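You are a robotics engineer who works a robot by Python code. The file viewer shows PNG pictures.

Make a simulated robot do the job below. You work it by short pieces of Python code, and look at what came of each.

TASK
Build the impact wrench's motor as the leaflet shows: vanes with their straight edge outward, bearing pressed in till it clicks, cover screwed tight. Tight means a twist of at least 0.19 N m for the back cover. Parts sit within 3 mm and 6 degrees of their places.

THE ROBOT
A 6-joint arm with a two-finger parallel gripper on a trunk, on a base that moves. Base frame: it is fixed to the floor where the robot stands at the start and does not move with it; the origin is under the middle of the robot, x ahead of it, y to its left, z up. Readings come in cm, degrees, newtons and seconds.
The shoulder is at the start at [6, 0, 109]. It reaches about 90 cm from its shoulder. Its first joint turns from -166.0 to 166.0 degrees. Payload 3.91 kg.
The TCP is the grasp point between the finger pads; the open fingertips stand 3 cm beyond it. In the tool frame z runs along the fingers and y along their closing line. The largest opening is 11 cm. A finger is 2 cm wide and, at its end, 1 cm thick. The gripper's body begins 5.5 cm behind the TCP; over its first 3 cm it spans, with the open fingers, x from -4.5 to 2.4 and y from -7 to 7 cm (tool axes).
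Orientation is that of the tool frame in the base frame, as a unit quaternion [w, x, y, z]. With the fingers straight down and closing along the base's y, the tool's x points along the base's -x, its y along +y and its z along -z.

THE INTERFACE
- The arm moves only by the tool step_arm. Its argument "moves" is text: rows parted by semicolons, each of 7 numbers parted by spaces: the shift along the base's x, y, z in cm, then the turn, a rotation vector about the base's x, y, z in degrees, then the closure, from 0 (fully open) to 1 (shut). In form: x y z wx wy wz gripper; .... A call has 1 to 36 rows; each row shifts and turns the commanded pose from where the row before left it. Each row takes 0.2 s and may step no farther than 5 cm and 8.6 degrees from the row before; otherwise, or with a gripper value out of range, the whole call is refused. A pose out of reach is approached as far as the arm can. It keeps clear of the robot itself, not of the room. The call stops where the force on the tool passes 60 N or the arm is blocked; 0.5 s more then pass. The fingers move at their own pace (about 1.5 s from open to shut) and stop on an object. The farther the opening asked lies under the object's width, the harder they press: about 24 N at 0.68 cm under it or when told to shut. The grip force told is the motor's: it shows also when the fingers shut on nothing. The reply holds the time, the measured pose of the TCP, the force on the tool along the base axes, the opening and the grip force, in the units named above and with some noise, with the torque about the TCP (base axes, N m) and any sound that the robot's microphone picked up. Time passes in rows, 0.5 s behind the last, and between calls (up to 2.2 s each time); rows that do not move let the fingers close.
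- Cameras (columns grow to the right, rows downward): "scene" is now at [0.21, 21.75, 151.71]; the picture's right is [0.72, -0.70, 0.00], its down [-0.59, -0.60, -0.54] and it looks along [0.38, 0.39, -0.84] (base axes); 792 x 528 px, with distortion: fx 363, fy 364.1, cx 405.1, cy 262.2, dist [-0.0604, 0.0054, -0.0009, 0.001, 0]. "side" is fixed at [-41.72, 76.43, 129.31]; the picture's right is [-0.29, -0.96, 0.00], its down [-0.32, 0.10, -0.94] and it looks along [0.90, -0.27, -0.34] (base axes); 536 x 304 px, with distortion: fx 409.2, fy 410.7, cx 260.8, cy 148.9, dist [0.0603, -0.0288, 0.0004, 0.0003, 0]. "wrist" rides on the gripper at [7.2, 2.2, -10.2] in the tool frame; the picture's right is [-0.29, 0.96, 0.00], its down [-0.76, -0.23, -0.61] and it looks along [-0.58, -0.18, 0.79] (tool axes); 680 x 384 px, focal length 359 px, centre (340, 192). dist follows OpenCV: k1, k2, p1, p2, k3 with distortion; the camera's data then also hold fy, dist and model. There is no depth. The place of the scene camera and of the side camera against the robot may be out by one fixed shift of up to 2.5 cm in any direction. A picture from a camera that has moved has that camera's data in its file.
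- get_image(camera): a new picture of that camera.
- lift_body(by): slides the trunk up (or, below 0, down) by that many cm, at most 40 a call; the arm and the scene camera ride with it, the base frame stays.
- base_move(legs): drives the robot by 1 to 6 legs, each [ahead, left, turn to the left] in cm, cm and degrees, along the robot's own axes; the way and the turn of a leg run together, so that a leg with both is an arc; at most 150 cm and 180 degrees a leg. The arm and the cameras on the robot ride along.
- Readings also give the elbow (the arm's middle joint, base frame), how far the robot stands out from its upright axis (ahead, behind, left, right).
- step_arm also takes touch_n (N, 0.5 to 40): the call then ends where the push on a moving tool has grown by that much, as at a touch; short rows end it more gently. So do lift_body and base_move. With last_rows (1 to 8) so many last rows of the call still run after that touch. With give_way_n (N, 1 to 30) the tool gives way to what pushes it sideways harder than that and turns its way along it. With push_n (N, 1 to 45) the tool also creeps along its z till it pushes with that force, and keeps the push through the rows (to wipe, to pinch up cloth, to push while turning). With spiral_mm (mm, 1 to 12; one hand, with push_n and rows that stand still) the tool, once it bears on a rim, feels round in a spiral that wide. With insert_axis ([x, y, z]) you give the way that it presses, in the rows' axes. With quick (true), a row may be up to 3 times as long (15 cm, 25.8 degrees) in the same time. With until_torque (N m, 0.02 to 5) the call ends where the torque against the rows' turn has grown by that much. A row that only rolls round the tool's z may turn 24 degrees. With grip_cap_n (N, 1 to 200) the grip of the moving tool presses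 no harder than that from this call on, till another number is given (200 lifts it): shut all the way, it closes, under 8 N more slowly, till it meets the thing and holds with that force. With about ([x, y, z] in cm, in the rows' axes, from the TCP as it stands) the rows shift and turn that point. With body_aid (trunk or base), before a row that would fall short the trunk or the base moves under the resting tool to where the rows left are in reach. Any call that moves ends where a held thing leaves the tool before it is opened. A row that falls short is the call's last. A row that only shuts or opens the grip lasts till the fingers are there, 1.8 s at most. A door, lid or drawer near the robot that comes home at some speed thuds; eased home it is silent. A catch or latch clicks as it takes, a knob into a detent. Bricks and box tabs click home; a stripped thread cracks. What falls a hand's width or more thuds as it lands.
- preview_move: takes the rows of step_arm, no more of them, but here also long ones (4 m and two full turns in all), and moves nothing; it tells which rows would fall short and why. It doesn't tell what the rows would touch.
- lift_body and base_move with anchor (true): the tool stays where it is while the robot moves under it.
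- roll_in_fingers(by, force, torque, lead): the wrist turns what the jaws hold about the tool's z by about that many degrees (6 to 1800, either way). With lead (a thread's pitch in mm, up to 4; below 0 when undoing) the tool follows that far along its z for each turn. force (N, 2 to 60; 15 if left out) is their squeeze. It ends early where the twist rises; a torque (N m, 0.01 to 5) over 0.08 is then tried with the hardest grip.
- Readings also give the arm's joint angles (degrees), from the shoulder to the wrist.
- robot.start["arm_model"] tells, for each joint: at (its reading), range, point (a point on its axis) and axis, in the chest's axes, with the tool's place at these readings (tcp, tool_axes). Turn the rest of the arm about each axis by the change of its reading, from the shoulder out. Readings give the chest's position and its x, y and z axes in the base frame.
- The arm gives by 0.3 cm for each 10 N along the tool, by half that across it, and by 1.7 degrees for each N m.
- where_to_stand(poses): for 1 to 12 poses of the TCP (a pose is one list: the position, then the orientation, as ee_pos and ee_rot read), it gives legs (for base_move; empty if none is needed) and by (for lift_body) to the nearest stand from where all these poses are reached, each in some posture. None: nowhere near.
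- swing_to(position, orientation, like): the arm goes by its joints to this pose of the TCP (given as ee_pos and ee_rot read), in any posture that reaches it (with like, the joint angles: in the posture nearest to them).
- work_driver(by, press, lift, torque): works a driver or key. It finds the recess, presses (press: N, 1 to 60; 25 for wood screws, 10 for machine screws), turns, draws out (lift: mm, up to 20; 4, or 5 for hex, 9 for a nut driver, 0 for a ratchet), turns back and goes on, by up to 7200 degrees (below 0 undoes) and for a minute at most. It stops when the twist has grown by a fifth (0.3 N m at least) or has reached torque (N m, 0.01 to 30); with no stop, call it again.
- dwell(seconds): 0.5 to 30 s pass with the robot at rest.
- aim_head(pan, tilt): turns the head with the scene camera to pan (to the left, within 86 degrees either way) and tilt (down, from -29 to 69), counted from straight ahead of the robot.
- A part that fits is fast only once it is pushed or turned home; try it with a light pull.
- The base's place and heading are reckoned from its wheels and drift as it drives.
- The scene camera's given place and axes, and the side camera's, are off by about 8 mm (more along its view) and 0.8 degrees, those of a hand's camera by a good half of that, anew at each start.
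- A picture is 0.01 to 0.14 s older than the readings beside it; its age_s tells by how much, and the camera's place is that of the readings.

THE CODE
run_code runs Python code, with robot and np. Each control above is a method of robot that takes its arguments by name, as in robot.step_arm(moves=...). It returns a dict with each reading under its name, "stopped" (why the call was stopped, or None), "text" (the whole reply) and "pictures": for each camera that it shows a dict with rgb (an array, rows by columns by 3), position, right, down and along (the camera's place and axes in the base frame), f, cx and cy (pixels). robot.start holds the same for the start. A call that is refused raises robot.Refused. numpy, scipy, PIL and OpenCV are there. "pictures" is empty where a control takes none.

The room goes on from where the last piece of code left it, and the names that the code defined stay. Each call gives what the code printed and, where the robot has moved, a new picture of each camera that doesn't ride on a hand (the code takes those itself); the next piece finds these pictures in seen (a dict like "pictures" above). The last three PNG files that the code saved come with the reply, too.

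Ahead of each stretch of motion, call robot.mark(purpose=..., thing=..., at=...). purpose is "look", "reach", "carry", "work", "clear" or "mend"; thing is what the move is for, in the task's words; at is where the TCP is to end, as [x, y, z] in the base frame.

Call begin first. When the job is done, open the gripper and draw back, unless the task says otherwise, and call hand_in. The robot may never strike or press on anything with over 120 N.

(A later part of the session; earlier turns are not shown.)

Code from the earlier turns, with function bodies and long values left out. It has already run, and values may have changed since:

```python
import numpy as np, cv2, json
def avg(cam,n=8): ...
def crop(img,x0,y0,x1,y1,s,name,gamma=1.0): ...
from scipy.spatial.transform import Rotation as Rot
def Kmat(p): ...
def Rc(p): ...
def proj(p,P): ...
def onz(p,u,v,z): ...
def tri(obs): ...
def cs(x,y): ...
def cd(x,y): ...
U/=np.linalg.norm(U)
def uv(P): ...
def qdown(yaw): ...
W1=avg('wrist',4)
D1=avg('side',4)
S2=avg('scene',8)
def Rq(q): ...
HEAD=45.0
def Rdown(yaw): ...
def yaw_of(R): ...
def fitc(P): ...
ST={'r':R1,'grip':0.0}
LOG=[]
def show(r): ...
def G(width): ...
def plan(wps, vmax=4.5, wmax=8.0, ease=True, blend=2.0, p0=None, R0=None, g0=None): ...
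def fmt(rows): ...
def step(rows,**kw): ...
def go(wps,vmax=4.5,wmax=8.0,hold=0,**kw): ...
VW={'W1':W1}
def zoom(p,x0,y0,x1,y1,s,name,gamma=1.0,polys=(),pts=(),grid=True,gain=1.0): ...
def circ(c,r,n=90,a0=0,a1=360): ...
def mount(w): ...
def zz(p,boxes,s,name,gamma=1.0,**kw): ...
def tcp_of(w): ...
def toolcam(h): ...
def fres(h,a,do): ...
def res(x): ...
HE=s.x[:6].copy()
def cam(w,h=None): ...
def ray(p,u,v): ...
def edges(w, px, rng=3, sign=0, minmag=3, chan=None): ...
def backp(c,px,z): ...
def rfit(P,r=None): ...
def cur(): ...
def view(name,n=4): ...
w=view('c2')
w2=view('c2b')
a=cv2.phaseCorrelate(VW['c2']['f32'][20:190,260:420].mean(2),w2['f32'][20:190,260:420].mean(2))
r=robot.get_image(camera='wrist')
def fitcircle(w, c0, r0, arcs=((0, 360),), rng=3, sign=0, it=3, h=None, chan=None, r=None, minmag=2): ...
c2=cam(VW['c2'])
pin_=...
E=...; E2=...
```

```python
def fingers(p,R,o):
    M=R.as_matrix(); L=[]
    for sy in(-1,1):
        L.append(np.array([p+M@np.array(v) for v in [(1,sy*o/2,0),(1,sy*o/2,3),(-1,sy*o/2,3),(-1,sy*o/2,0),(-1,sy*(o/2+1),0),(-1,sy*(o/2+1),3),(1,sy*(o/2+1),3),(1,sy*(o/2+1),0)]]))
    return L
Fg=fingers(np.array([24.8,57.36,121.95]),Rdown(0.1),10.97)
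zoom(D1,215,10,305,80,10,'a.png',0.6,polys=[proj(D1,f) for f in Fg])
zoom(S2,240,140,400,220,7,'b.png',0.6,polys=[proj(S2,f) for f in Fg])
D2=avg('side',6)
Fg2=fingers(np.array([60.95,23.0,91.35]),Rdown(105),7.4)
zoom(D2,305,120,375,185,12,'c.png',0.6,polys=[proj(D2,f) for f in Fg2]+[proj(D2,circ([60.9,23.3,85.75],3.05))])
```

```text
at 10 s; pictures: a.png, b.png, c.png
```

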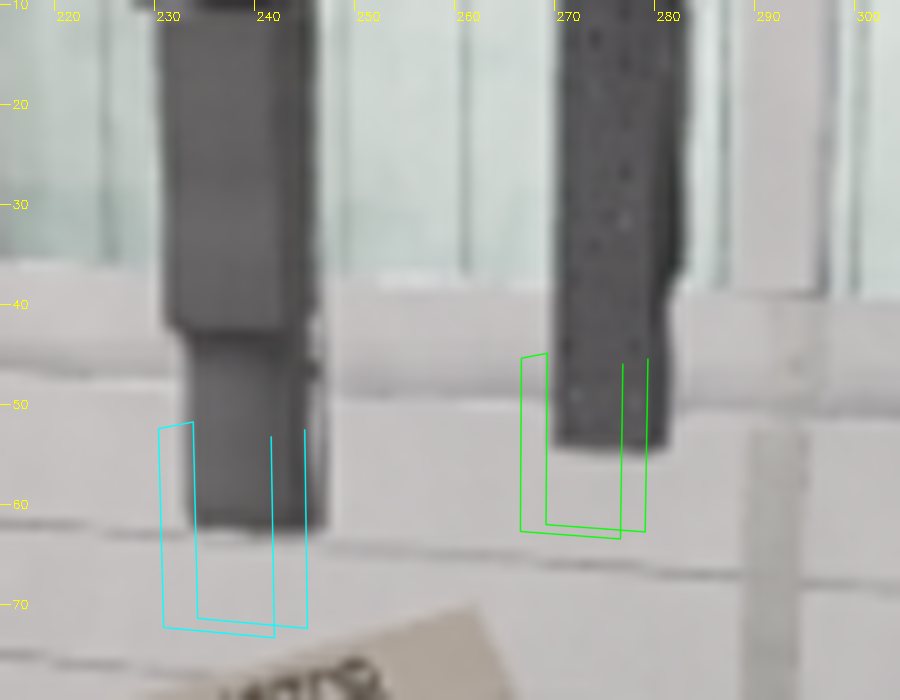

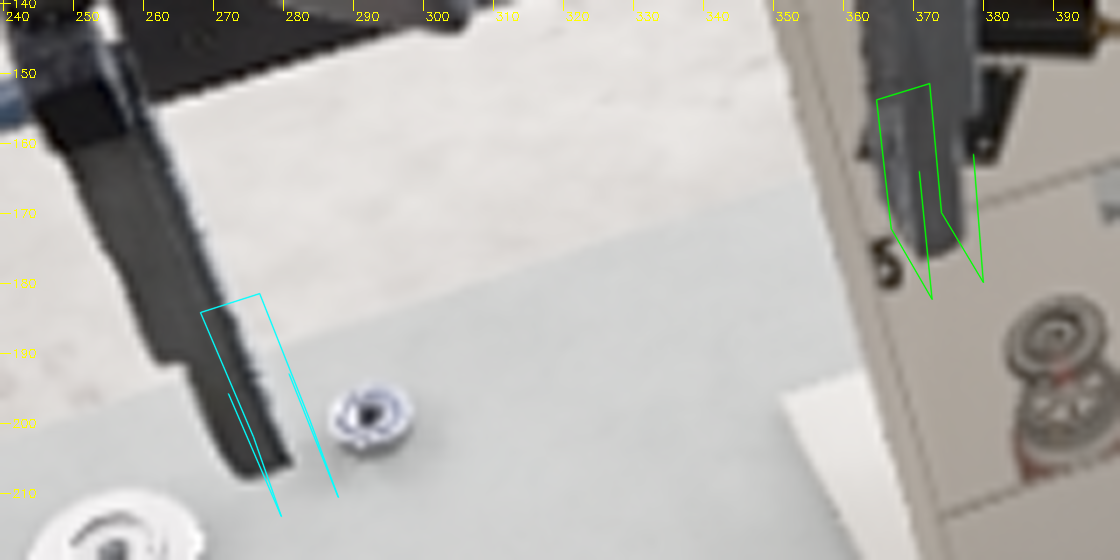

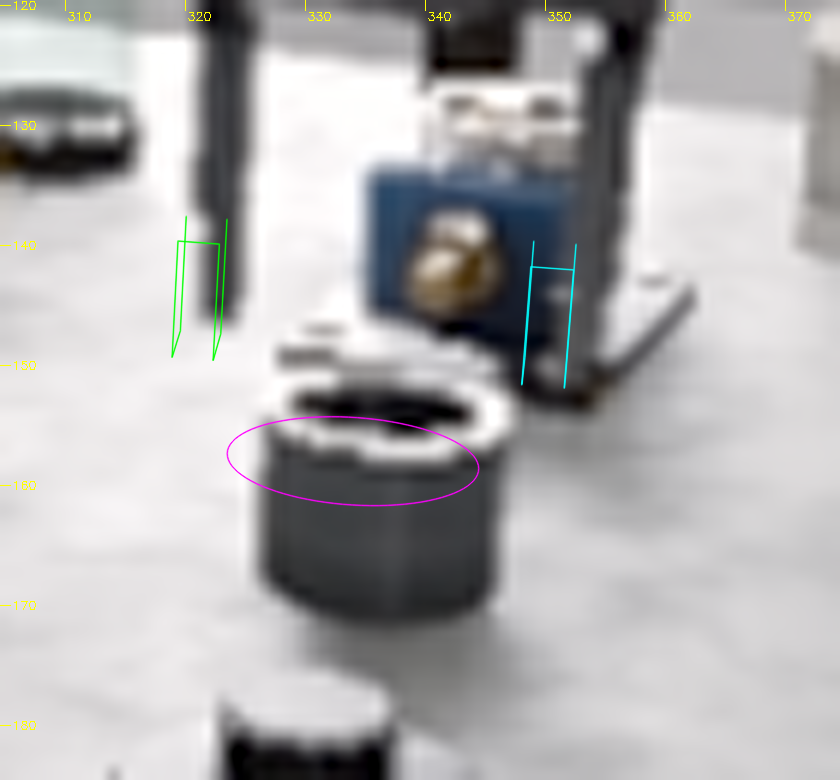

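```python
# track the commanded pose myself (the readings carry about 1 mm of noise)
CMD={'p':np.array([24.77,57.42,121.93])+np.array([36.152,-34.446,-30.502]),'R':Rdown(104.95)}
def cur(): return CMD['p'].copy(),CMD['R']
def step(rows,**kw):
    rows=np.atleast_2d(np.array(rows,float))
    r=robot.step_arm(moves=fmt(rows),**kw); ST['r']=r; ST['grip']=float(rows[-1,6]); LOG.append(r)
    p,R=cur()
    for q in rows: p=p+q[:3]; R=Rot.from_rotvec(q[3:6],degrees=True)*R
    CMD['p'],CMD['R']=p,R
    show(r)
    pc,Rcm=tcp_of(robot.get_image(camera='wrist')['pictures']['wrist'])
    r['cam_p'],r['cam_R']=pc,Rcm; r['cmd_p'],r['cmd_R']=p,R
    print('   cmd',p,'ee-cmd',np.array(r['ee_pos'])-p,'cam-cmd',pc-p,'rot ee',(Rq(r['ee_rot'])*R.inv()).as_rotvec(degrees=True).round(2),'cam',(Rcm*R.inv()).as_rotvec(degrees=True).round(2))
    return r
def view(name,n=4):
    ims=[]
    for i in range(n):
        p=robot.get_image(camera='wrist')['pictures']['wrist']; ims.append(p['rgb'].astype(np.float32))
    q=dict(p); q['f32']=np.mean(ims,0); q['rgb']=np.clip(q['f32']+.5,0,255).astype(np.uint8); q['opening']=ST['r']['opening']; q['ee_read']=np.array(ST['r']['ee_pos']); q['ee_R']=Rq(ST['r']['ee_rot']); q['cmd']=cur()
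    VW[name]=q; return q
VW['c2']['cmd']=cur()
p,R=cur()
rows=plan([(p+[-0.05,0.30,-3.45],None,G(7.0))],vmax=1.8)
step(np.r_[rows,[[0,0,0,0,0,0,1.0]]])
w=view('c3')
zoom(w,200,40,480,260,4,'a.png',0.7)
```

```text
t 11.4 pos [60.97 23.29 88.17] yaw 104.73 tilt [ 0.22 -0.06] F [0.1, -0.6, 1.1] T [0.06, -0.05, -0.04] open 5.93 gf 23.0 stop None
   > joints allow a turn about the tool's z of: [330.0, -10.0]
   cmd [60.872 23.274 87.978] ee-cmd [0.098 0.016 0.192] cam-cmd [ 0.102 -0.003  0.185] rot ee [-0.06 -0.22 -0.22] cam [ 0.07 -0.27  0.13]
at 11 s; pictures: scene, side, a.png
```

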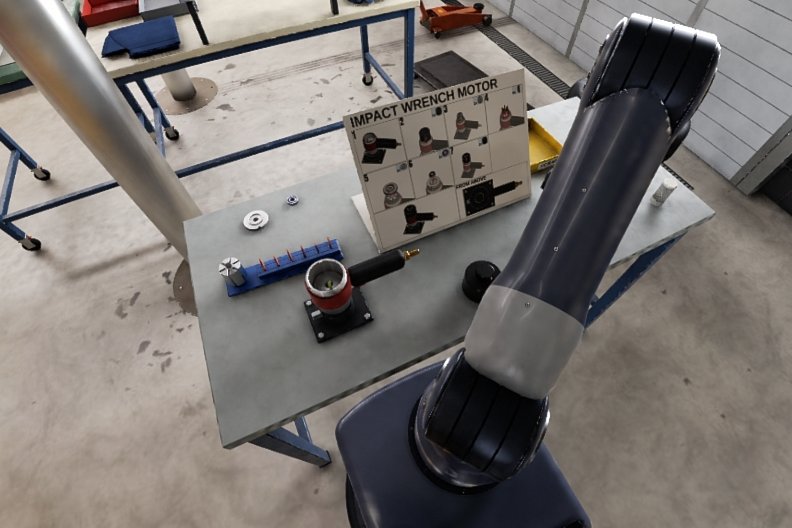

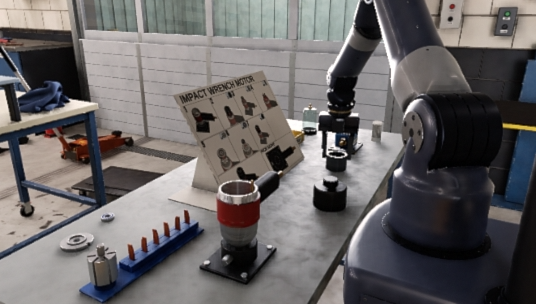

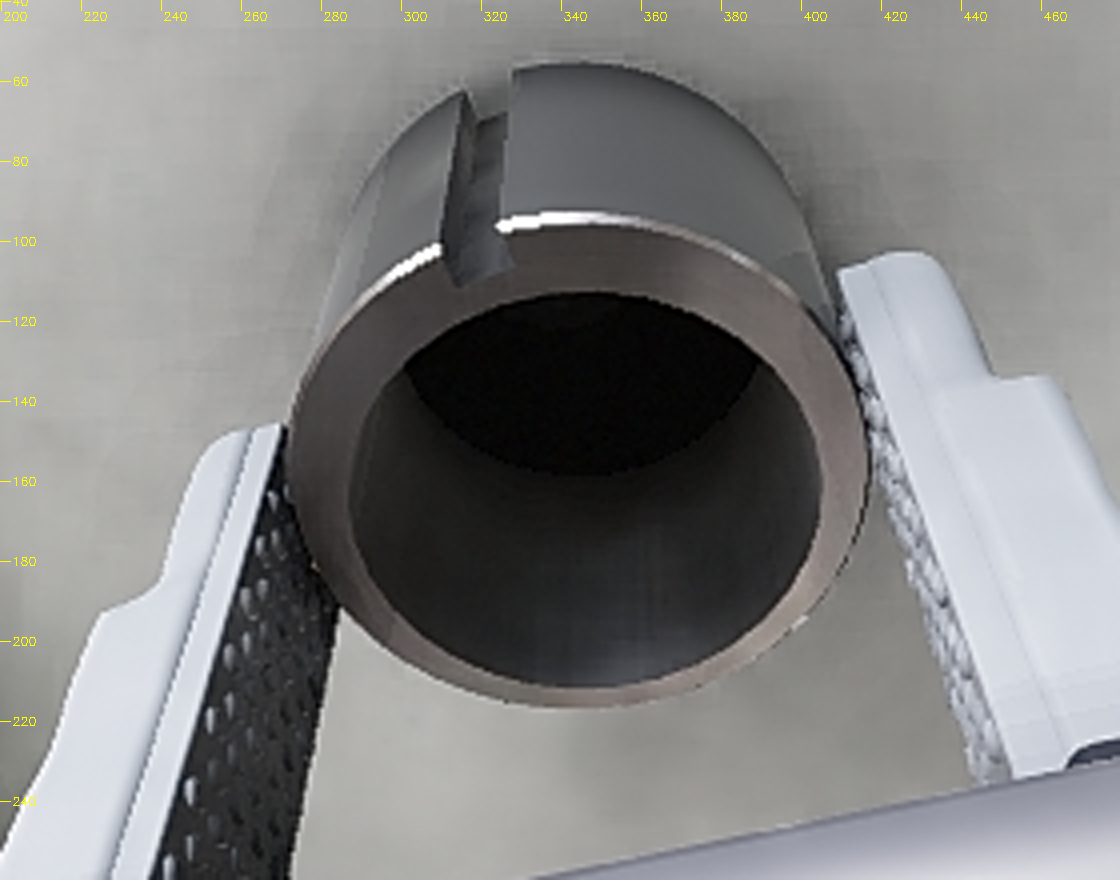

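```python
W1['cmd']=(np.array([24.77,57.42,121.93]),Rdown(0.05))
VW['c1']['cmd']=(np.array([24.77,57.42,121.93])+[35.52,-34.08,-22.99],Rdown(90.0))
def cam(w,h=None):
    h=HE if h is None else h
    p,R=w.get('pose',w['cmd']); M=R.as_matrix(); c=toolcam(h)
    return {'position':p+M@c['position'],'right':M@c['right'],'down':M@c['down'],'along':M@c['along'],'f':359.4,'cx':339.5,'cy':191.5,'f32':w['f32']}
def totool(w,P):
    p,R=w.get('pose',w['cmd']); return (np.array(P)-p)@R.as_matrix()
w=VW['c3']; c=cam(w)
seed=np.array([(287,163),(300,130),(346,112.5),(390,129),(405,162),(390,194),(347,211.5),(303,195)])
for z in (85.5,85.7,85.9):
    i0=rfit(backp(c,seed,z))
    ci,ri,e,E=fitcircle(w,[*i0[0],z],i0[1],rng=3,sign=1)
    co,ro,e2,E2=fitcircle(w,[ci[0]+.19,ci[1]-.12,z],ri*1.228,arcs=((90,215),),rng=2.5,sign=1)
    print(z,'in',ci,round(ri,3),round(e,4),'out',co,round(ro,3),round(e2,4),'tool',totool(w,co))
z=85.7
for zb in (81.2,81.4,81.6):
    b0=rfit(backp(c,np.array([(302,133),(320,151),(346,158.7),(372,150),(388,133)]),zb))
    cb,rb,e,E3=fitcircle(w,[*b0[0],zb],b0[1],arcs=((75,185),),rng=2,sign=1,minmag=1)
    b0=rfit(backp(c,np.array([(292,86),(303,71),(315,63),(329,57.5),(345,55.3),(365,59),(383,71),(394,86)]),zb))
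    cb2,rb2,e2,E4=fitcircle(w,[*b0[0],zb],b0[1],arcs=((-100,-38),(-15,5)),rng=2,sign=1)
    print(zb,cb,rb,e,cb2,rb2,e2)
zoom(w,260,45,430,225,6,'a.png',0.7,pts=np.r_[E,E2,E3,E4])
c1w=cam(W1)
for z in (96.0,96.4):
    hi=rfit(backp(c1w,np.array([(330+a/10-.5,b/10-.5) for a,b in [(212,380),(260,200),(400,85),(530,55),(700,105),(810,230),(838,380),(790,560),(650,695),(520,722),(380,685),(255,550)]]),z))
    print(z,hi)
print(backp(c1w,[(330+496/10-.5,311/10-.5)],93.2),backp(c1w,[(330+465/10-.5,138/10-.5)],98))
```

```text
85.5 in [60.291 23.72  85.5  ] 2.535 0.0045 out [60.532 23.577 85.5  ] 3.128 0.0066 tool [-0.446 -0.092  2.478]
85.7 in [60.385 23.625 85.7  ] 2.496 0.0044 out [60.621 23.484 85.7  ] 3.078 0.0092 tool [-0.323 -0.056  2.278]
85.9 in [60.479 23.529 85.9  ] 2.457 0.0043 out [60.711 23.391 85.9  ] 3.03 0.0074 tool [-0.197 -0.021  2.078]
81.2 [60.446 23.61  81.2  ] 2.488157840715964 0.0074953891059799105 [60.584 23.533 81.2  ] 3.0712293859640956 0.003424048721912154
81.4 [60.514 23.539 81.4  ] 2.4593016989199956 0.0073937187083386036 [60.651 23.463 81.4  ] 3.0355100411662157 0.0033831521448246527
81.6 [60.583 23.469 81.6  ] 2.4304452459646257 0.007292291823610686 [60.717 23.396 81.6  ] 3.001639210669075 0.003538443518064982
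96.0 (array([24.477, 61.546]), np.float64(3.0384707714371255), np.float64(0.04386744678796006))
96.4 (array([24.404, 61.458]), np.float64(3.005037827736824), np.float64(0.04342128418393987))
[[24.341 61.405 93.2  ]] [[22.472 59.455 98.   ]]
at 11 s; pictures: a.png
```

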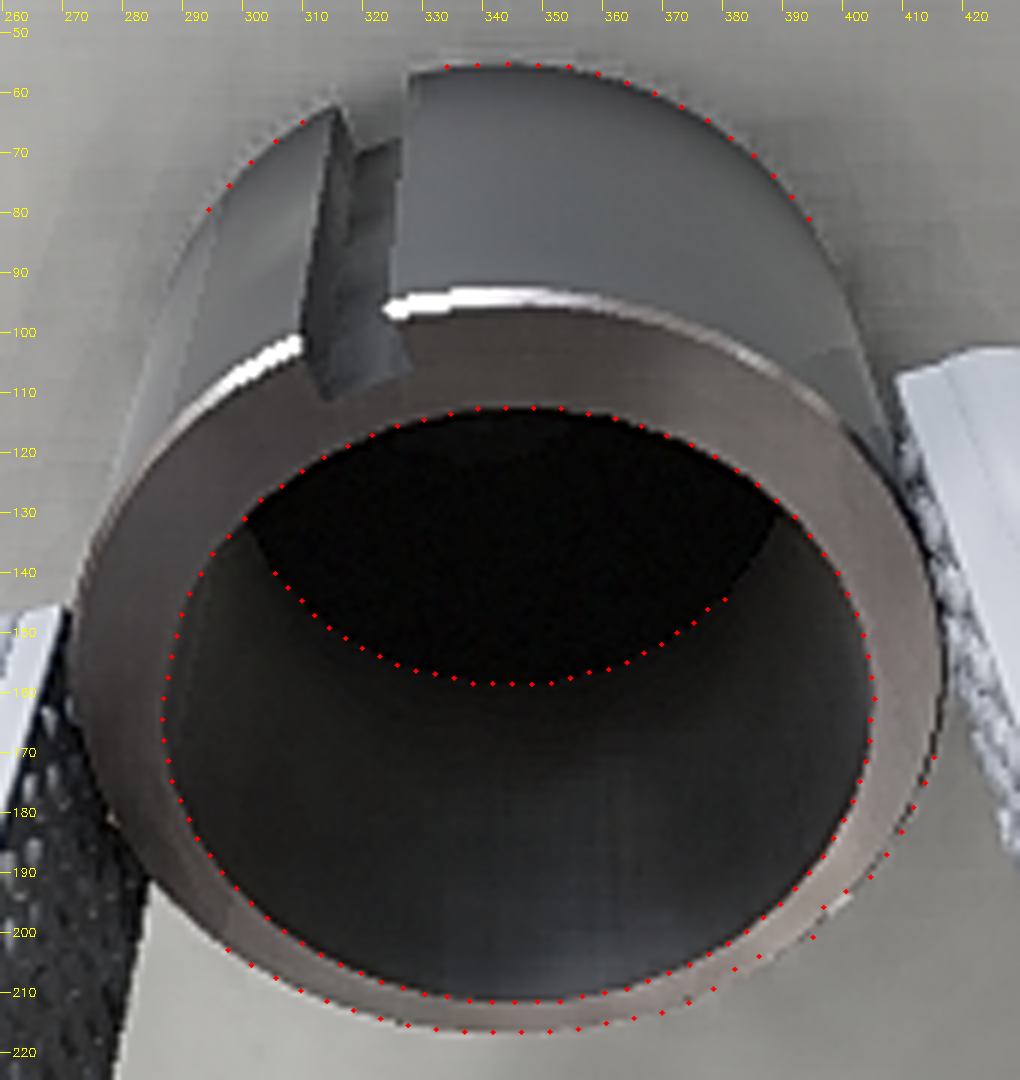

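```python
w=VW['c3']; c=cam(w)
gt=backp(c,np.array([(309.8,103),(314,111.5),(328.3,106.3),(324,97.3)]),86.02); gb=backp(c,np.array([(315.5,61.8),(319,71),(327.7,57.3)]),81.6)
ct=np.array([60.765,23.335]); cb=np.array([60.717,23.396])
ang=lambda v: np.degrees(np.arctan2(v[1],v[0]))
print(ang(gt.mean(0)[:2]-ct)-HEAD,ang(gb[[0,2]].mean(0)[:2]-cb)-HEAD,np.linalg.norm(gt[1]-gt[2]),np.linalg.norm(gt[:,:2]-ct,axis=1))
gdir=(ang(gt.mean(0)[:2]-ct)+ang(gb[[0,2]].mean(0)[:2]-cb))/2-HEAD
yawp=104.95-179.2-gdir; print(yawp)
H=np.array([24.45,61.5,96.2])
p,R=cur()
robot.mark(purpose='carry',thing='cylinder',at=[24.45,61.5,99.5])
wp1=p+[0,0,4]
wp2=p+(H-p)*0.35; wp2[2]=103.5
wp3=H+U*7.5; wp3[2]=106.3
rows=plan([(wp1,None,1),(wp2,Rdown(104.95+(yawp-104.95)*0.42),1),(wp3,Rdown(yawp),1)],vmax=4.0,wmax=8.3)
print(len(rows)); step(rows)
w=view('h1')
zoom(w,200,0,620,260,3,'a.png',0.8)
```

```text
-71.17299753580212 -71.50063276943852 0.5742735544530775 [2.847 2.486 2.494 2.868]
-2.913184847379668
15
t 15.6 pos [ 29.87  56.16 106.35] yaw -2.80 tilt [-0.11 -0.04] F [0.2, -0.3, -3.3] T [0.01, -0.04, 0.01] open 5.93 gf 23.6 stop None
   > joints allow a turn about the tool's z of: [160.0, -180.0]
   cmd [ 29.804  56.248 106.3  ] ee-cmd [ 0.066 -0.088  0.05 ] cam-cmd [ 0.055 -0.4    0.195] rot ee [-0.04  0.11  0.11] cam [0.05 0.15 0.22]
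at 16 s; pictures: scene, side, a.png
```

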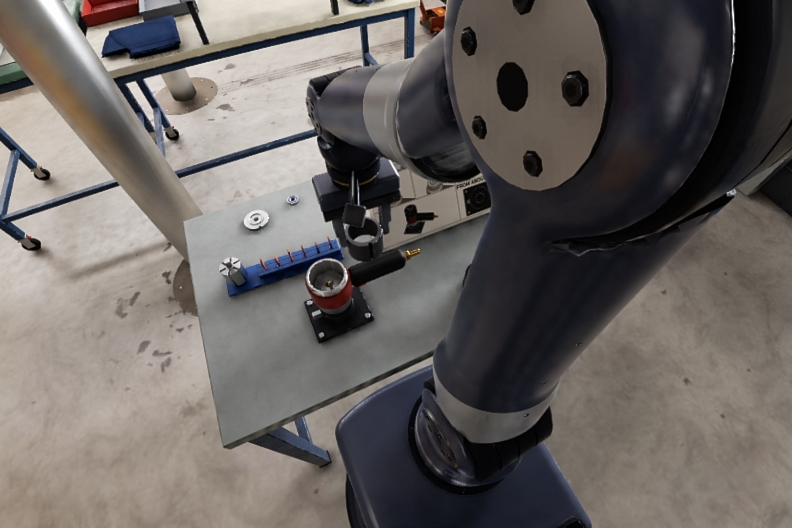

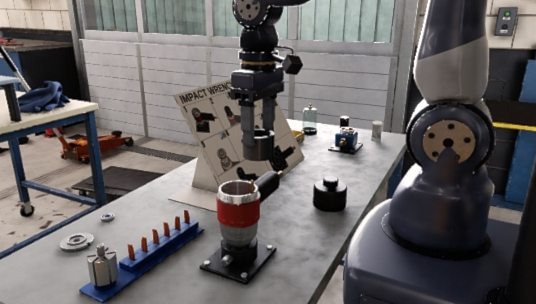

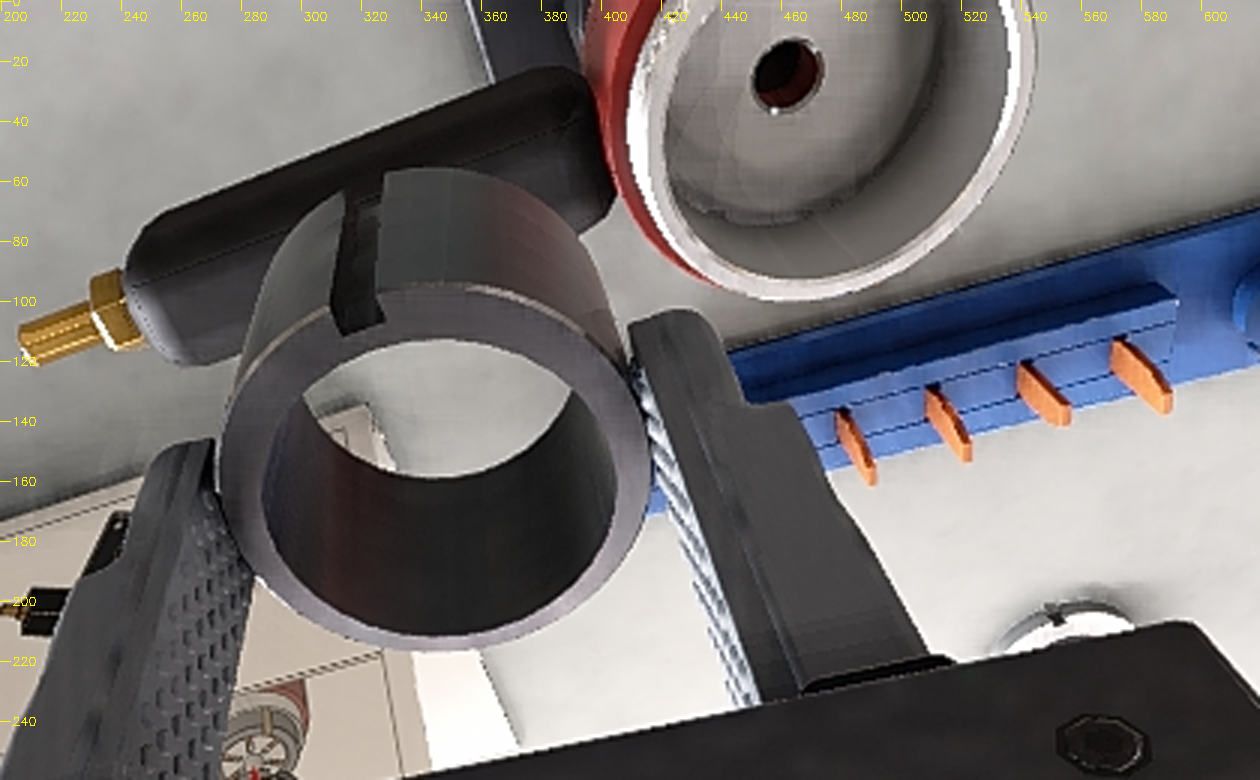

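```python
w=VW['h1']; c=cam(w)
seed=np.array([(433,3),(421.5,35),(423,60),(436,82),(467,92.5),(497,83),(522,59),(535,25),(534.5,5)])
for z in (96.0,96.3,96.6):
    i0=rfit(backp(c,seed,z))
    ci,ri,e,E=fitcircle(w,[*i0[0],z],i0[1],rng=3,sign=1)
    cj,rj,ej,Ej=fitcircle(W1,[24.45,61.5,z],3.04,rng=2,sign=1)
    print(z,'h1',ci,round(ri,3),round(e,4),'W1',cj,round(rj,3),round(ej,4))
for z in (92.7,93.1,93.5):
    h0=backp(c,[(462,24.5)],z)[0]; ch,rh,e,Eh=fitcircle(w,h0,0.66,rng=2.5,sign=1)
    h0=backp(cam(W1),[(379.1,30.6)],z)[0]; ck,rk,e,Ek=fitcircle(W1,h0,0.66,rng=2.5,sign=1)
    f0=rfit(backp(c,np.array([(432,66),(455,74.5),(480,69),(502,50),(513,25),(514,5)]),z))
    print(z,'hole',ch,round(rh,3),ck,round(rk,3),'floor',f0)
zoom(w,390,0,555,110,7,'a.png',1.0,pts=np.r_[E,Eh])
zoom(w,465,100,605,170,9,'b.png',1.0)
D3=avg('side',6); zoom(D3,205,130,290,215,12,'c.png',0.7)
```

```text
96.0 h1 [24.417 61.803 96.   ] 3.058 0.0057 W1 [24.462 61.52  96.   ] 3.052 0.0168
96.3 h1 [24.392 61.672 96.3  ] 3.014 0.0057 W1 [24.408 61.455 96.3  ] 3.027 0.0167
96.6 h1 [24.367 61.542 96.6  ] 2.97 0.0056 W1 [24.353 61.39  96.6  ] 3.002 0.0164
92.7 hole [24.396 61.813 92.7  ] 0.676 [24.428 61.509 92.7  ] 0.669 floor (array([24.484, 62.194]), np.float64(2.9102508804706204), np.float64(0.01114770695647671))
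93.1 hole [24.368 61.663 93.1  ] 0.665 [24.362 61.429 93.1  ] 0.662 floor (array([24.454, 62.038]), np.float64(2.8617288486216412), np.float64(0.011023141390213986))
93.5 hole [24.339 61.513 93.5  ] 0.654 [24.296 61.349 93.5  ] 0.655 floor (array([24.424, 61.881]), np.float64(2.813209007214052), np.float64(0.01089658708541097))
at 16 s; pictures: a.png, b.png, c.png
```

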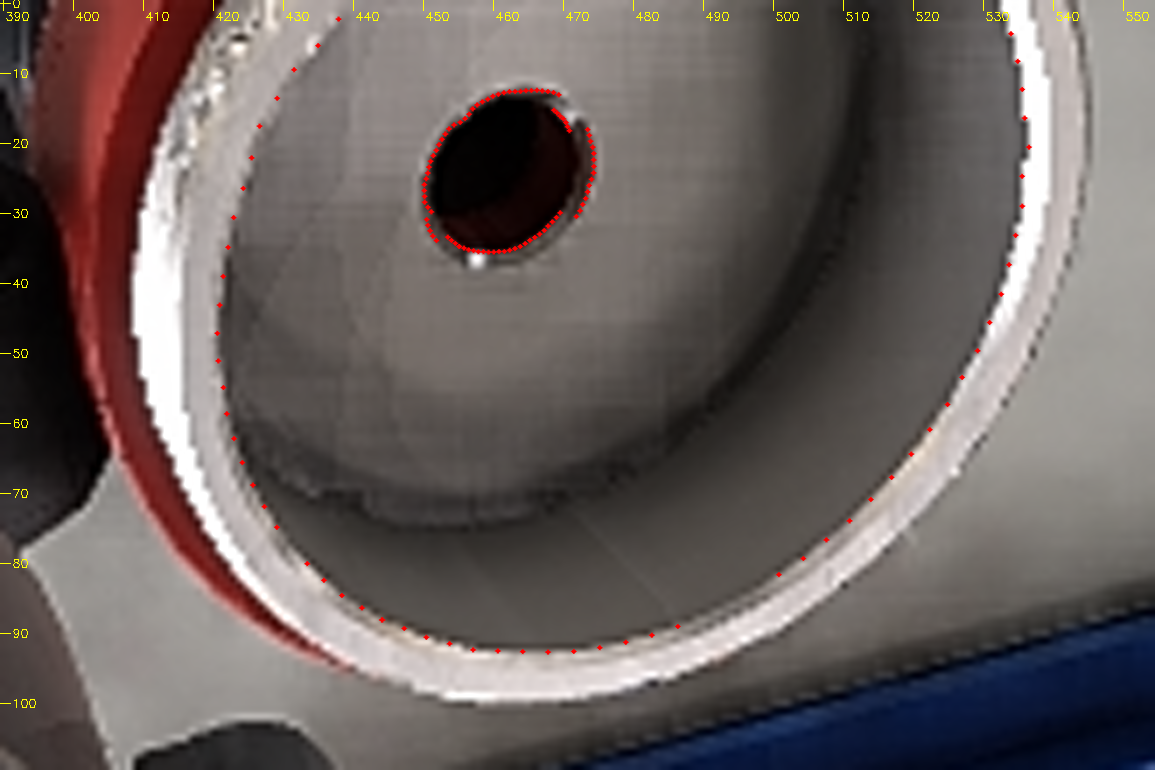

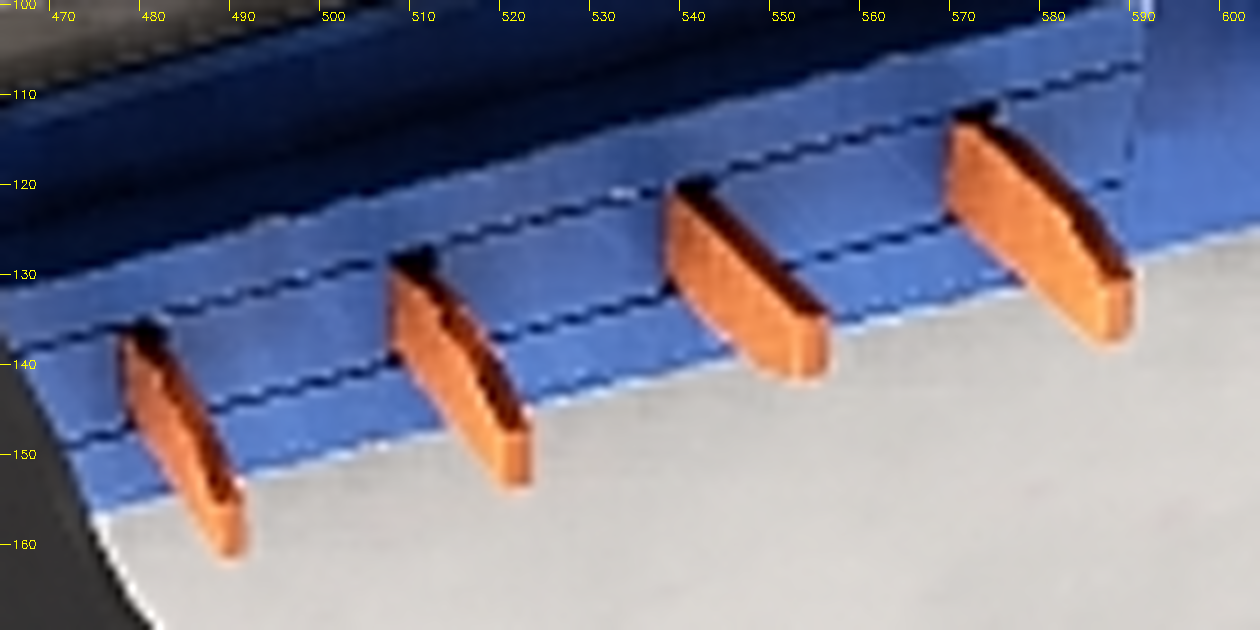

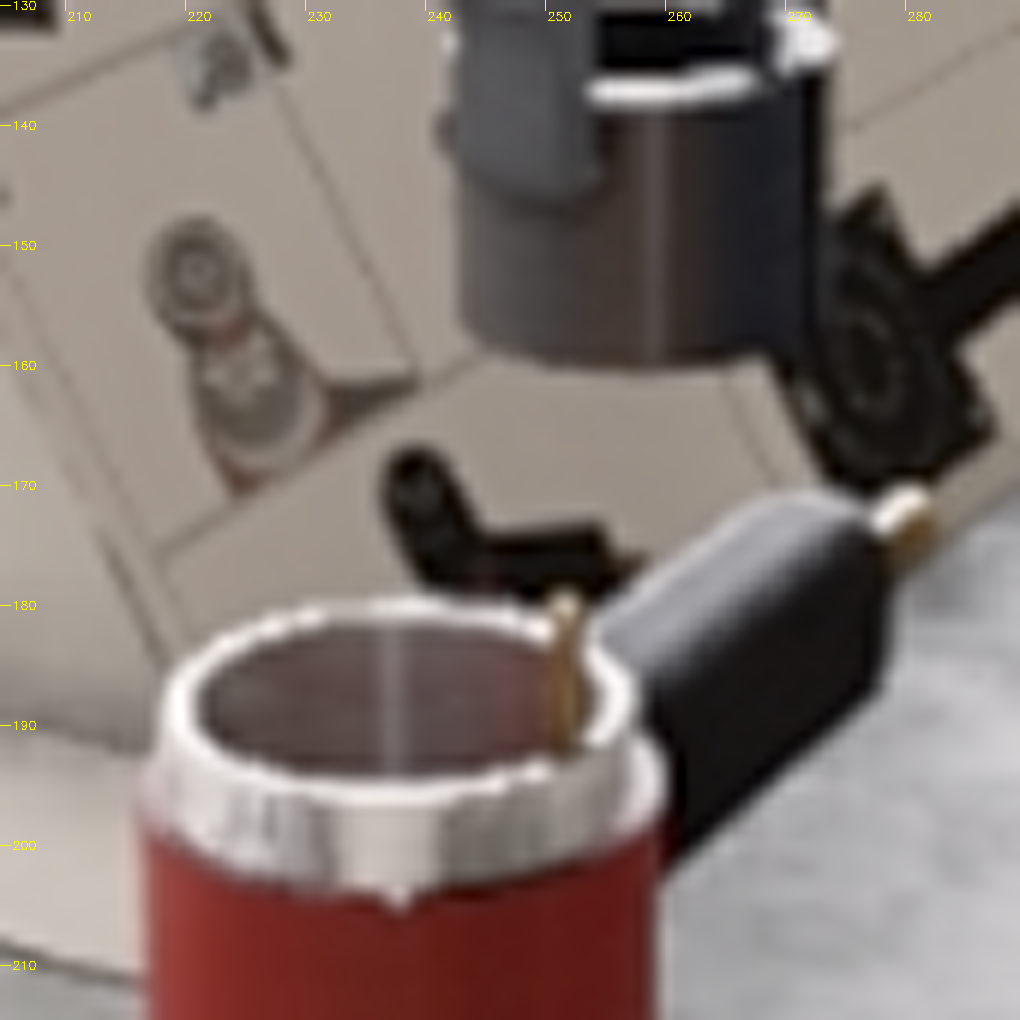

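```python
H=np.array([24.41,61.75,96.05])
Rp=Rdown(yawp)
off=Rp.as_matrix()@np.array([-0.17,0,0])
go([([H[0]-off[0],H[1]-off[1],104.9],Rp,1)],vmax=3.0)
w=view('h2')
zoom(w,250,0,440,170,6,'a.png',0.8)
D3=avg('side',6); zoom(D3,205,140,275,210,12,'c.png',0.7)
```

```text
t 17.0 pos [ 24.35  61.68 104.92] yaw -2.91 tilt [-0.02 -0.26] F [0.6, 0.6, -3.5] T [-0.01, -0.02, 0.01] open 5.93 gf 23.3 stop None
   > joints allow a turn about the tool's z of: [150.0, -190.0]
   cmd [ 24.284  61.636 104.9  ] ee-cmd [0.066 0.044 0.02 ] cam-cmd [ 0.005 -0.129  0.022] rot ee [-0.26  0.02  0.  ] cam [-0.16 -0.01  0.19]
at 17 s; pictures: scene, side, a.png, c.png
```

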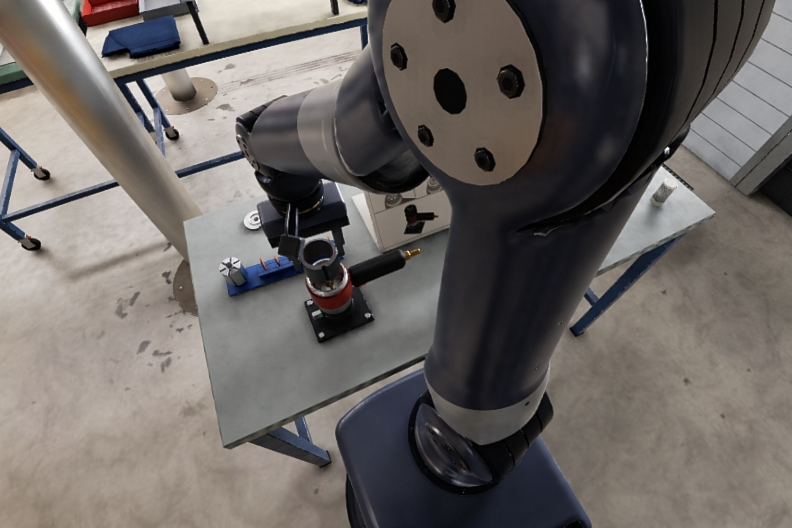

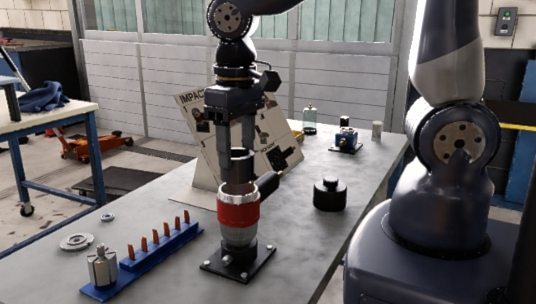

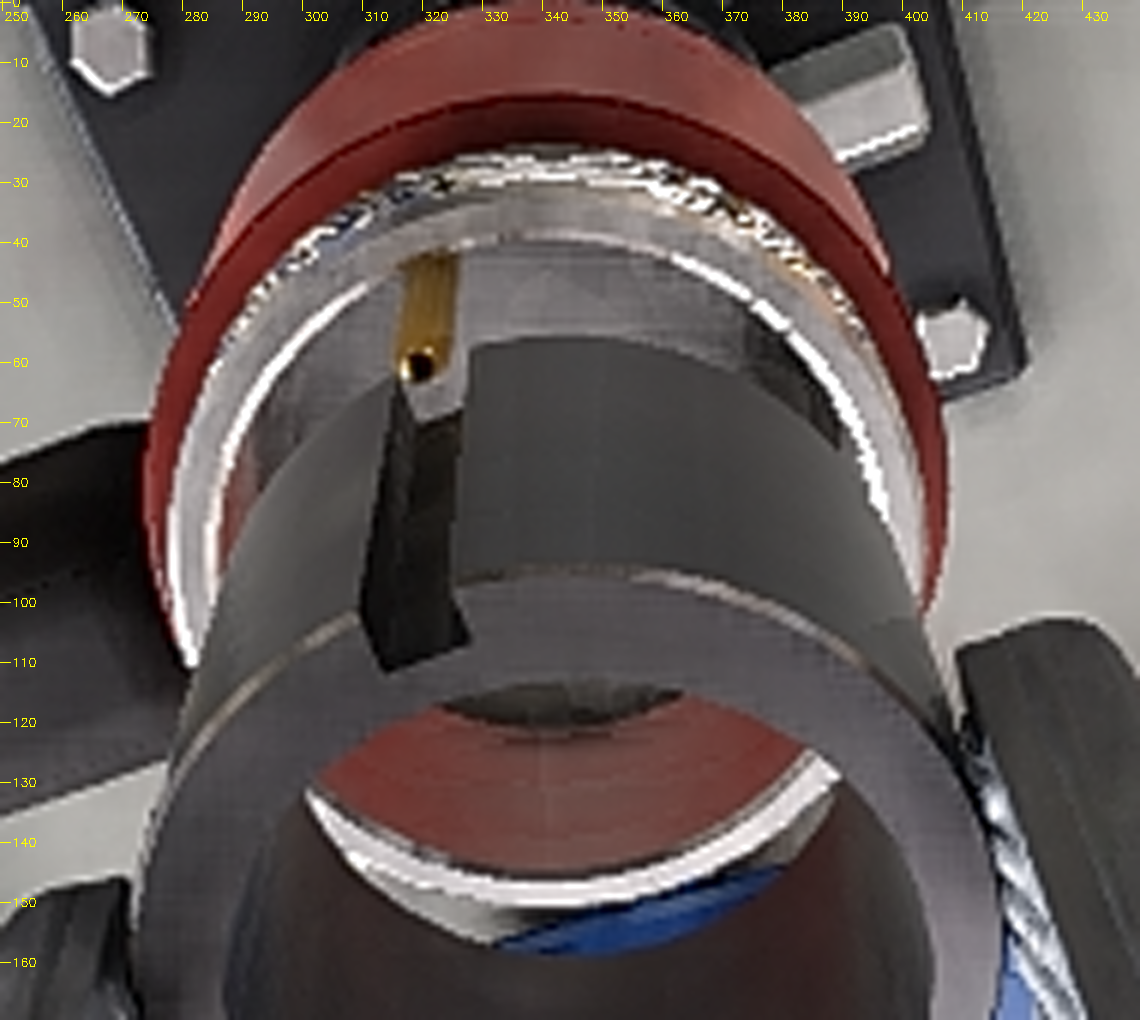

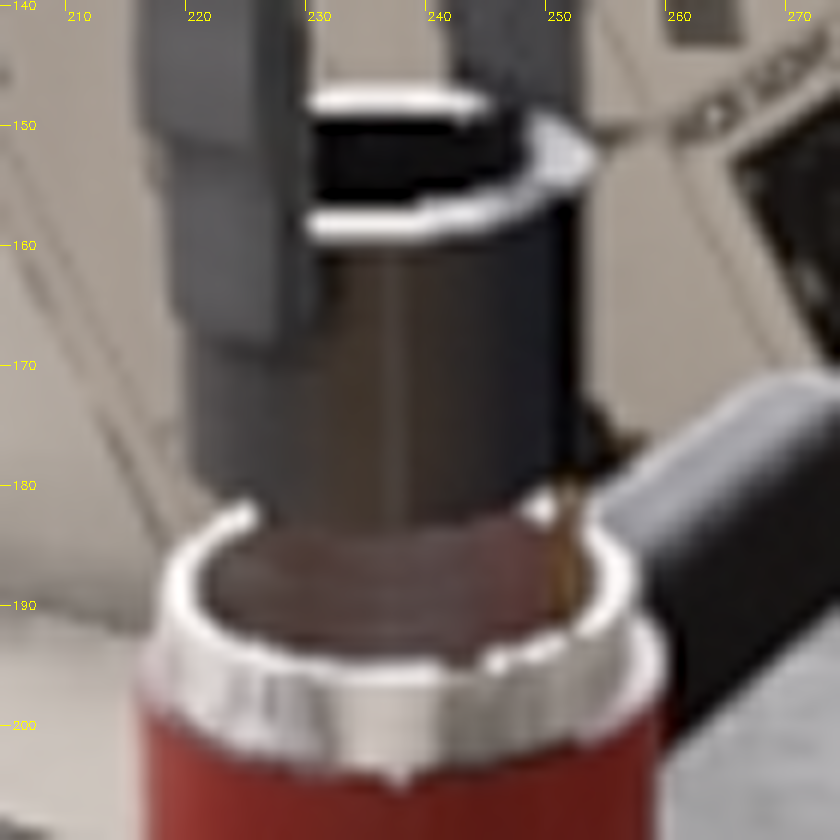

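```python
w=VW['h2']; c=cam(w)
seed=np.array([(286,95),(287.5,78),(296,61),(310.5,48),(341,39.5),(361,43),(380,55.5),(392,74),(395,86),(380,128),(362,141),(340,145.3),(318,141),(306,134)])
for z in (95.9,96.05,96.2):
    i0=rfit(backp(c,seed,z))
    ci,ri,e,E=fitcircle(w,[*i0[0],z],i0[1],arcs=((-10,65),(125,212),(240,300)),rng=2,sign=1)
    print(z,i0,ci,round(ri,3),round(e,4))
zb=104.9-6.38
b0=rfit(backp(c,np.array([(302,133),(320,151),(346,158.7),(372,150),(388,133)]),zb))
cb,rb,e,E3=fitcircle(w,[*b0[0],zb],b0[1],arcs=((-25,75),),rng=2,sign=-1)
cb2,rb2,e2,E4=fitcircle(w,[24.41,61.75,zb],3.0,arcs=((165,215),(235,262)),rng=2.5,sign=1)
print(cb,rb,e,cb2,rb2,e2)
print('fixed r',rfit(backp(c,E3,zb),2.43),rfit(backp(c,E4,zb),3.0))
gb=backp(c,np.array([(315.3,62),(319,70.3),(326.3,67),(327.7,58)]),zb); print('groove',gb.mean(0),gb)
for z in (97.4,97.6,97.8): 
    P=backp(c,[(319.3,60.3)],z)[0]; print('pin',P,np.linalg.norm(P[:2]-ci[:2]),ang(P[:2]-ci[:2]))
P=backp(c,[(321.2,44)],96.05)[0]; print(P)
zoom(w,270,20,415,165,7,'a.png',0.8,pts=np.r_[E,E3,E4])
```

```text
95.9 (array([24.649, 61.643]), np.float64(3.121177238425208), np.float64(0.008495949809596226)) [24.686 61.701 95.9  ] 3.163 0.0134
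96.05 (array([24.591, 61.617]), np.float64(3.097057728502906), np.float64(0.008427515729141355)) [24.628 61.674 96.05 ] 3.139 0.0133
96.2 (array([24.533, 61.59 ]), np.float64(3.072938214159972), np.float64(0.008359070510331357)) [24.57  61.647 96.2  ] 3.114 0.0132
[24.615 61.86  98.52 ] 2.378788453317017 0.01622315482616843 [24.265 61.673 98.52 ] 2.798140775030799 0.006815105948826172
fixed r (array([24.56 , 61.844]), 2.43, np.float64(0.015177476131790879)) (array([24.436, 61.818]), 3.0, np.float64(0.018297282834294215))
groove [22.554 59.722 98.52 ] [[22.589 59.397 98.52 ]
 [22.869 59.704 98.52 ]
 [22.58  59.95  98.52 ]
 [22.177 59.839 98.52 ]]
pin [22.79  59.622 97.4  ] 2.6960695276345477 -131.31385121229187
pin [22.727 59.606 97.6  ] 2.74965024046072 -132.07582101134176
pin [22.664 59.59  97.8  ] 2.803698620891867 -132.80853849411687
[22.412 59.489 96.05 ]
at 17 s; pictures: a.png
```

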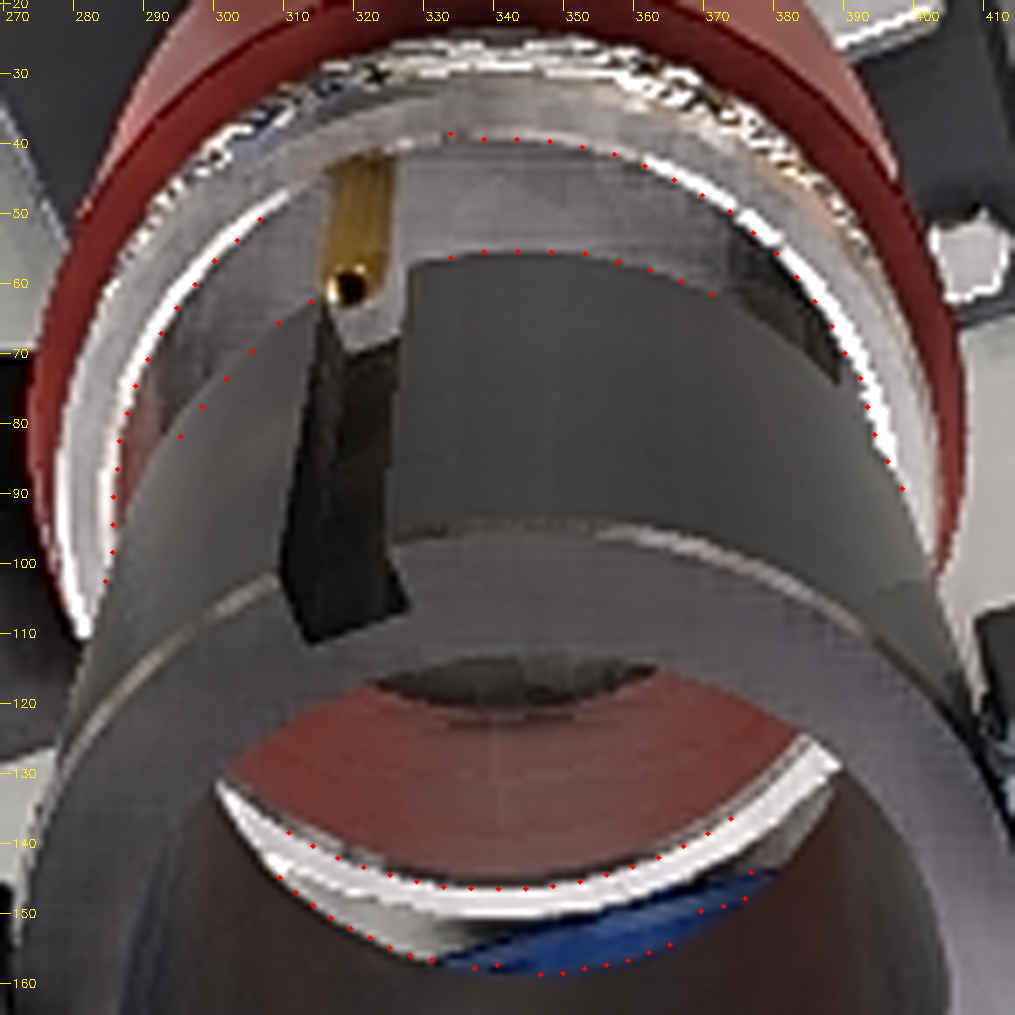

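```python
p,R=cur()
Rp=Rdown(yawp-1.7)
rows=np.r_[plan([(p+[0.12,-0.2,-0.3],Rp,1)]),[[0,0,-0.45,0,0,0,1]]*4]
r=step(rows,touch_n=4)
w=view('h3')
zoom(w,250,10,440,180,6,'a.png',0.8)
```

```text
t 18.3 pos [ 24.55  61.5  103.05] yaw -4.65 tilt [0. 0.] F [-0.7, 2.1, -2.8] T [0.12, 0.08, -0.09] open 5.93 gf 24.1 stop None
   > joints allow a turn about the tool's z of: [150.0, -190.0]
   cmd [ 24.404  61.436 102.8  ] ee-cmd [0.146 0.064 0.25 ] cam-cmd [ 0.156 -0.141  0.251] rot ee [ 0.    0.   -0.04] cam [-0.06 -0.04  0.13]
at 18 s; pictures: scene, side, a.png
```

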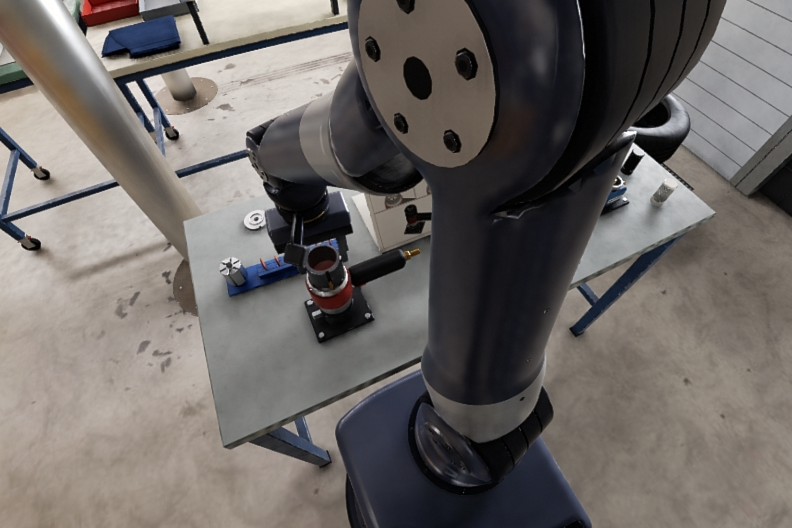

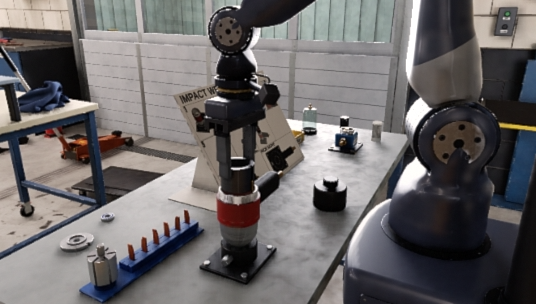

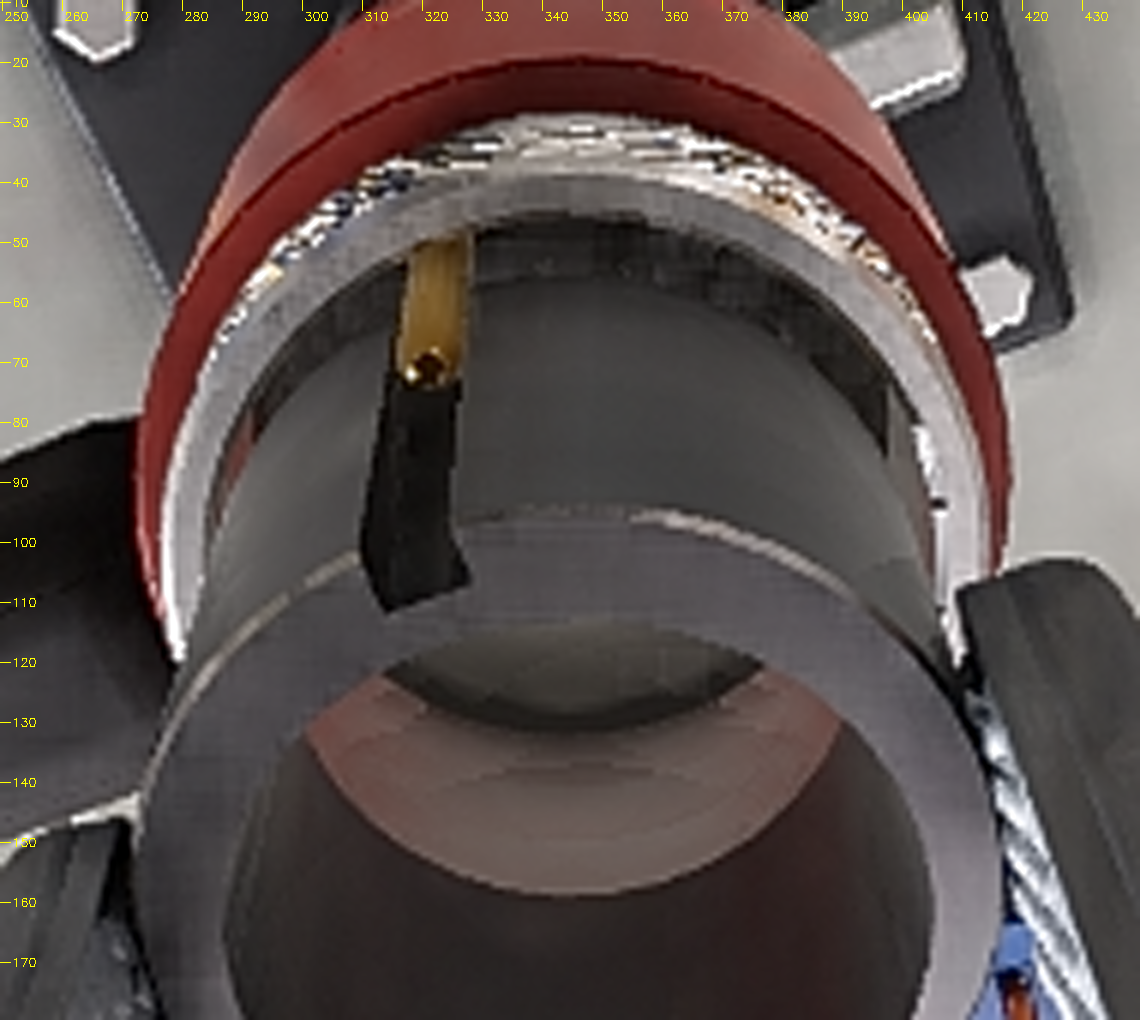

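```python
w=VW['h3']; w['pose']=(np.array([24.5,61.42,103.02]),w['cmd'][1]); c=cam(w)
seed=np.array([(283.8,100),(286,85),(291,74),(301,62),(315,52.5),(335,46.3),(348,45.5),(365,48),(380,55),(394,69),(401,81),(405,100)])
for z in (95.9,96.05,96.2):
    i0=rfit(backp(c,seed,z))
    ci,ri,e,E=fitcircle(w,[*i0[0],z],i0[1],arcs=((125,212),(236,305)),rng=2,sign=1)
    print(z,i0,ci,round(ri,3),round(e,4),rfit(backp(c,E,z),3.08)[0])
    # red shoulder's outer edge
print('cyl bottom',w['pose'][0]+w['cmd'][1].as_matrix()@totool(VW['h2'],[24.44,61.80,98.52]))
zoom(w,270,20,420,165,7,'a.png',0.8,pts=E)
```

```text
95.9 (array([24.587, 61.526]), np.float64(3.1651917367035436), np.float64(0.014129177693677608)) [24.596 61.594 95.9  ] 3.232 0.0043 [24.441 61.485]
96.05 (array([24.524, 61.497]), np.float64(3.1381325795509243), np.float64(0.014013014396349721)) [24.533 61.564 96.05 ] 3.205 0.0043 [24.409 61.471]
96.2 (array([24.462, 61.469]), np.float64(3.111073354870586), np.float64(0.013896725798666854)) [24.471 61.535 96.2  ] 3.177 0.0043 [24.379 61.457]
cyl bottom [24.661 61.579 96.64 ]
at 18 s; pictures: a.png
```

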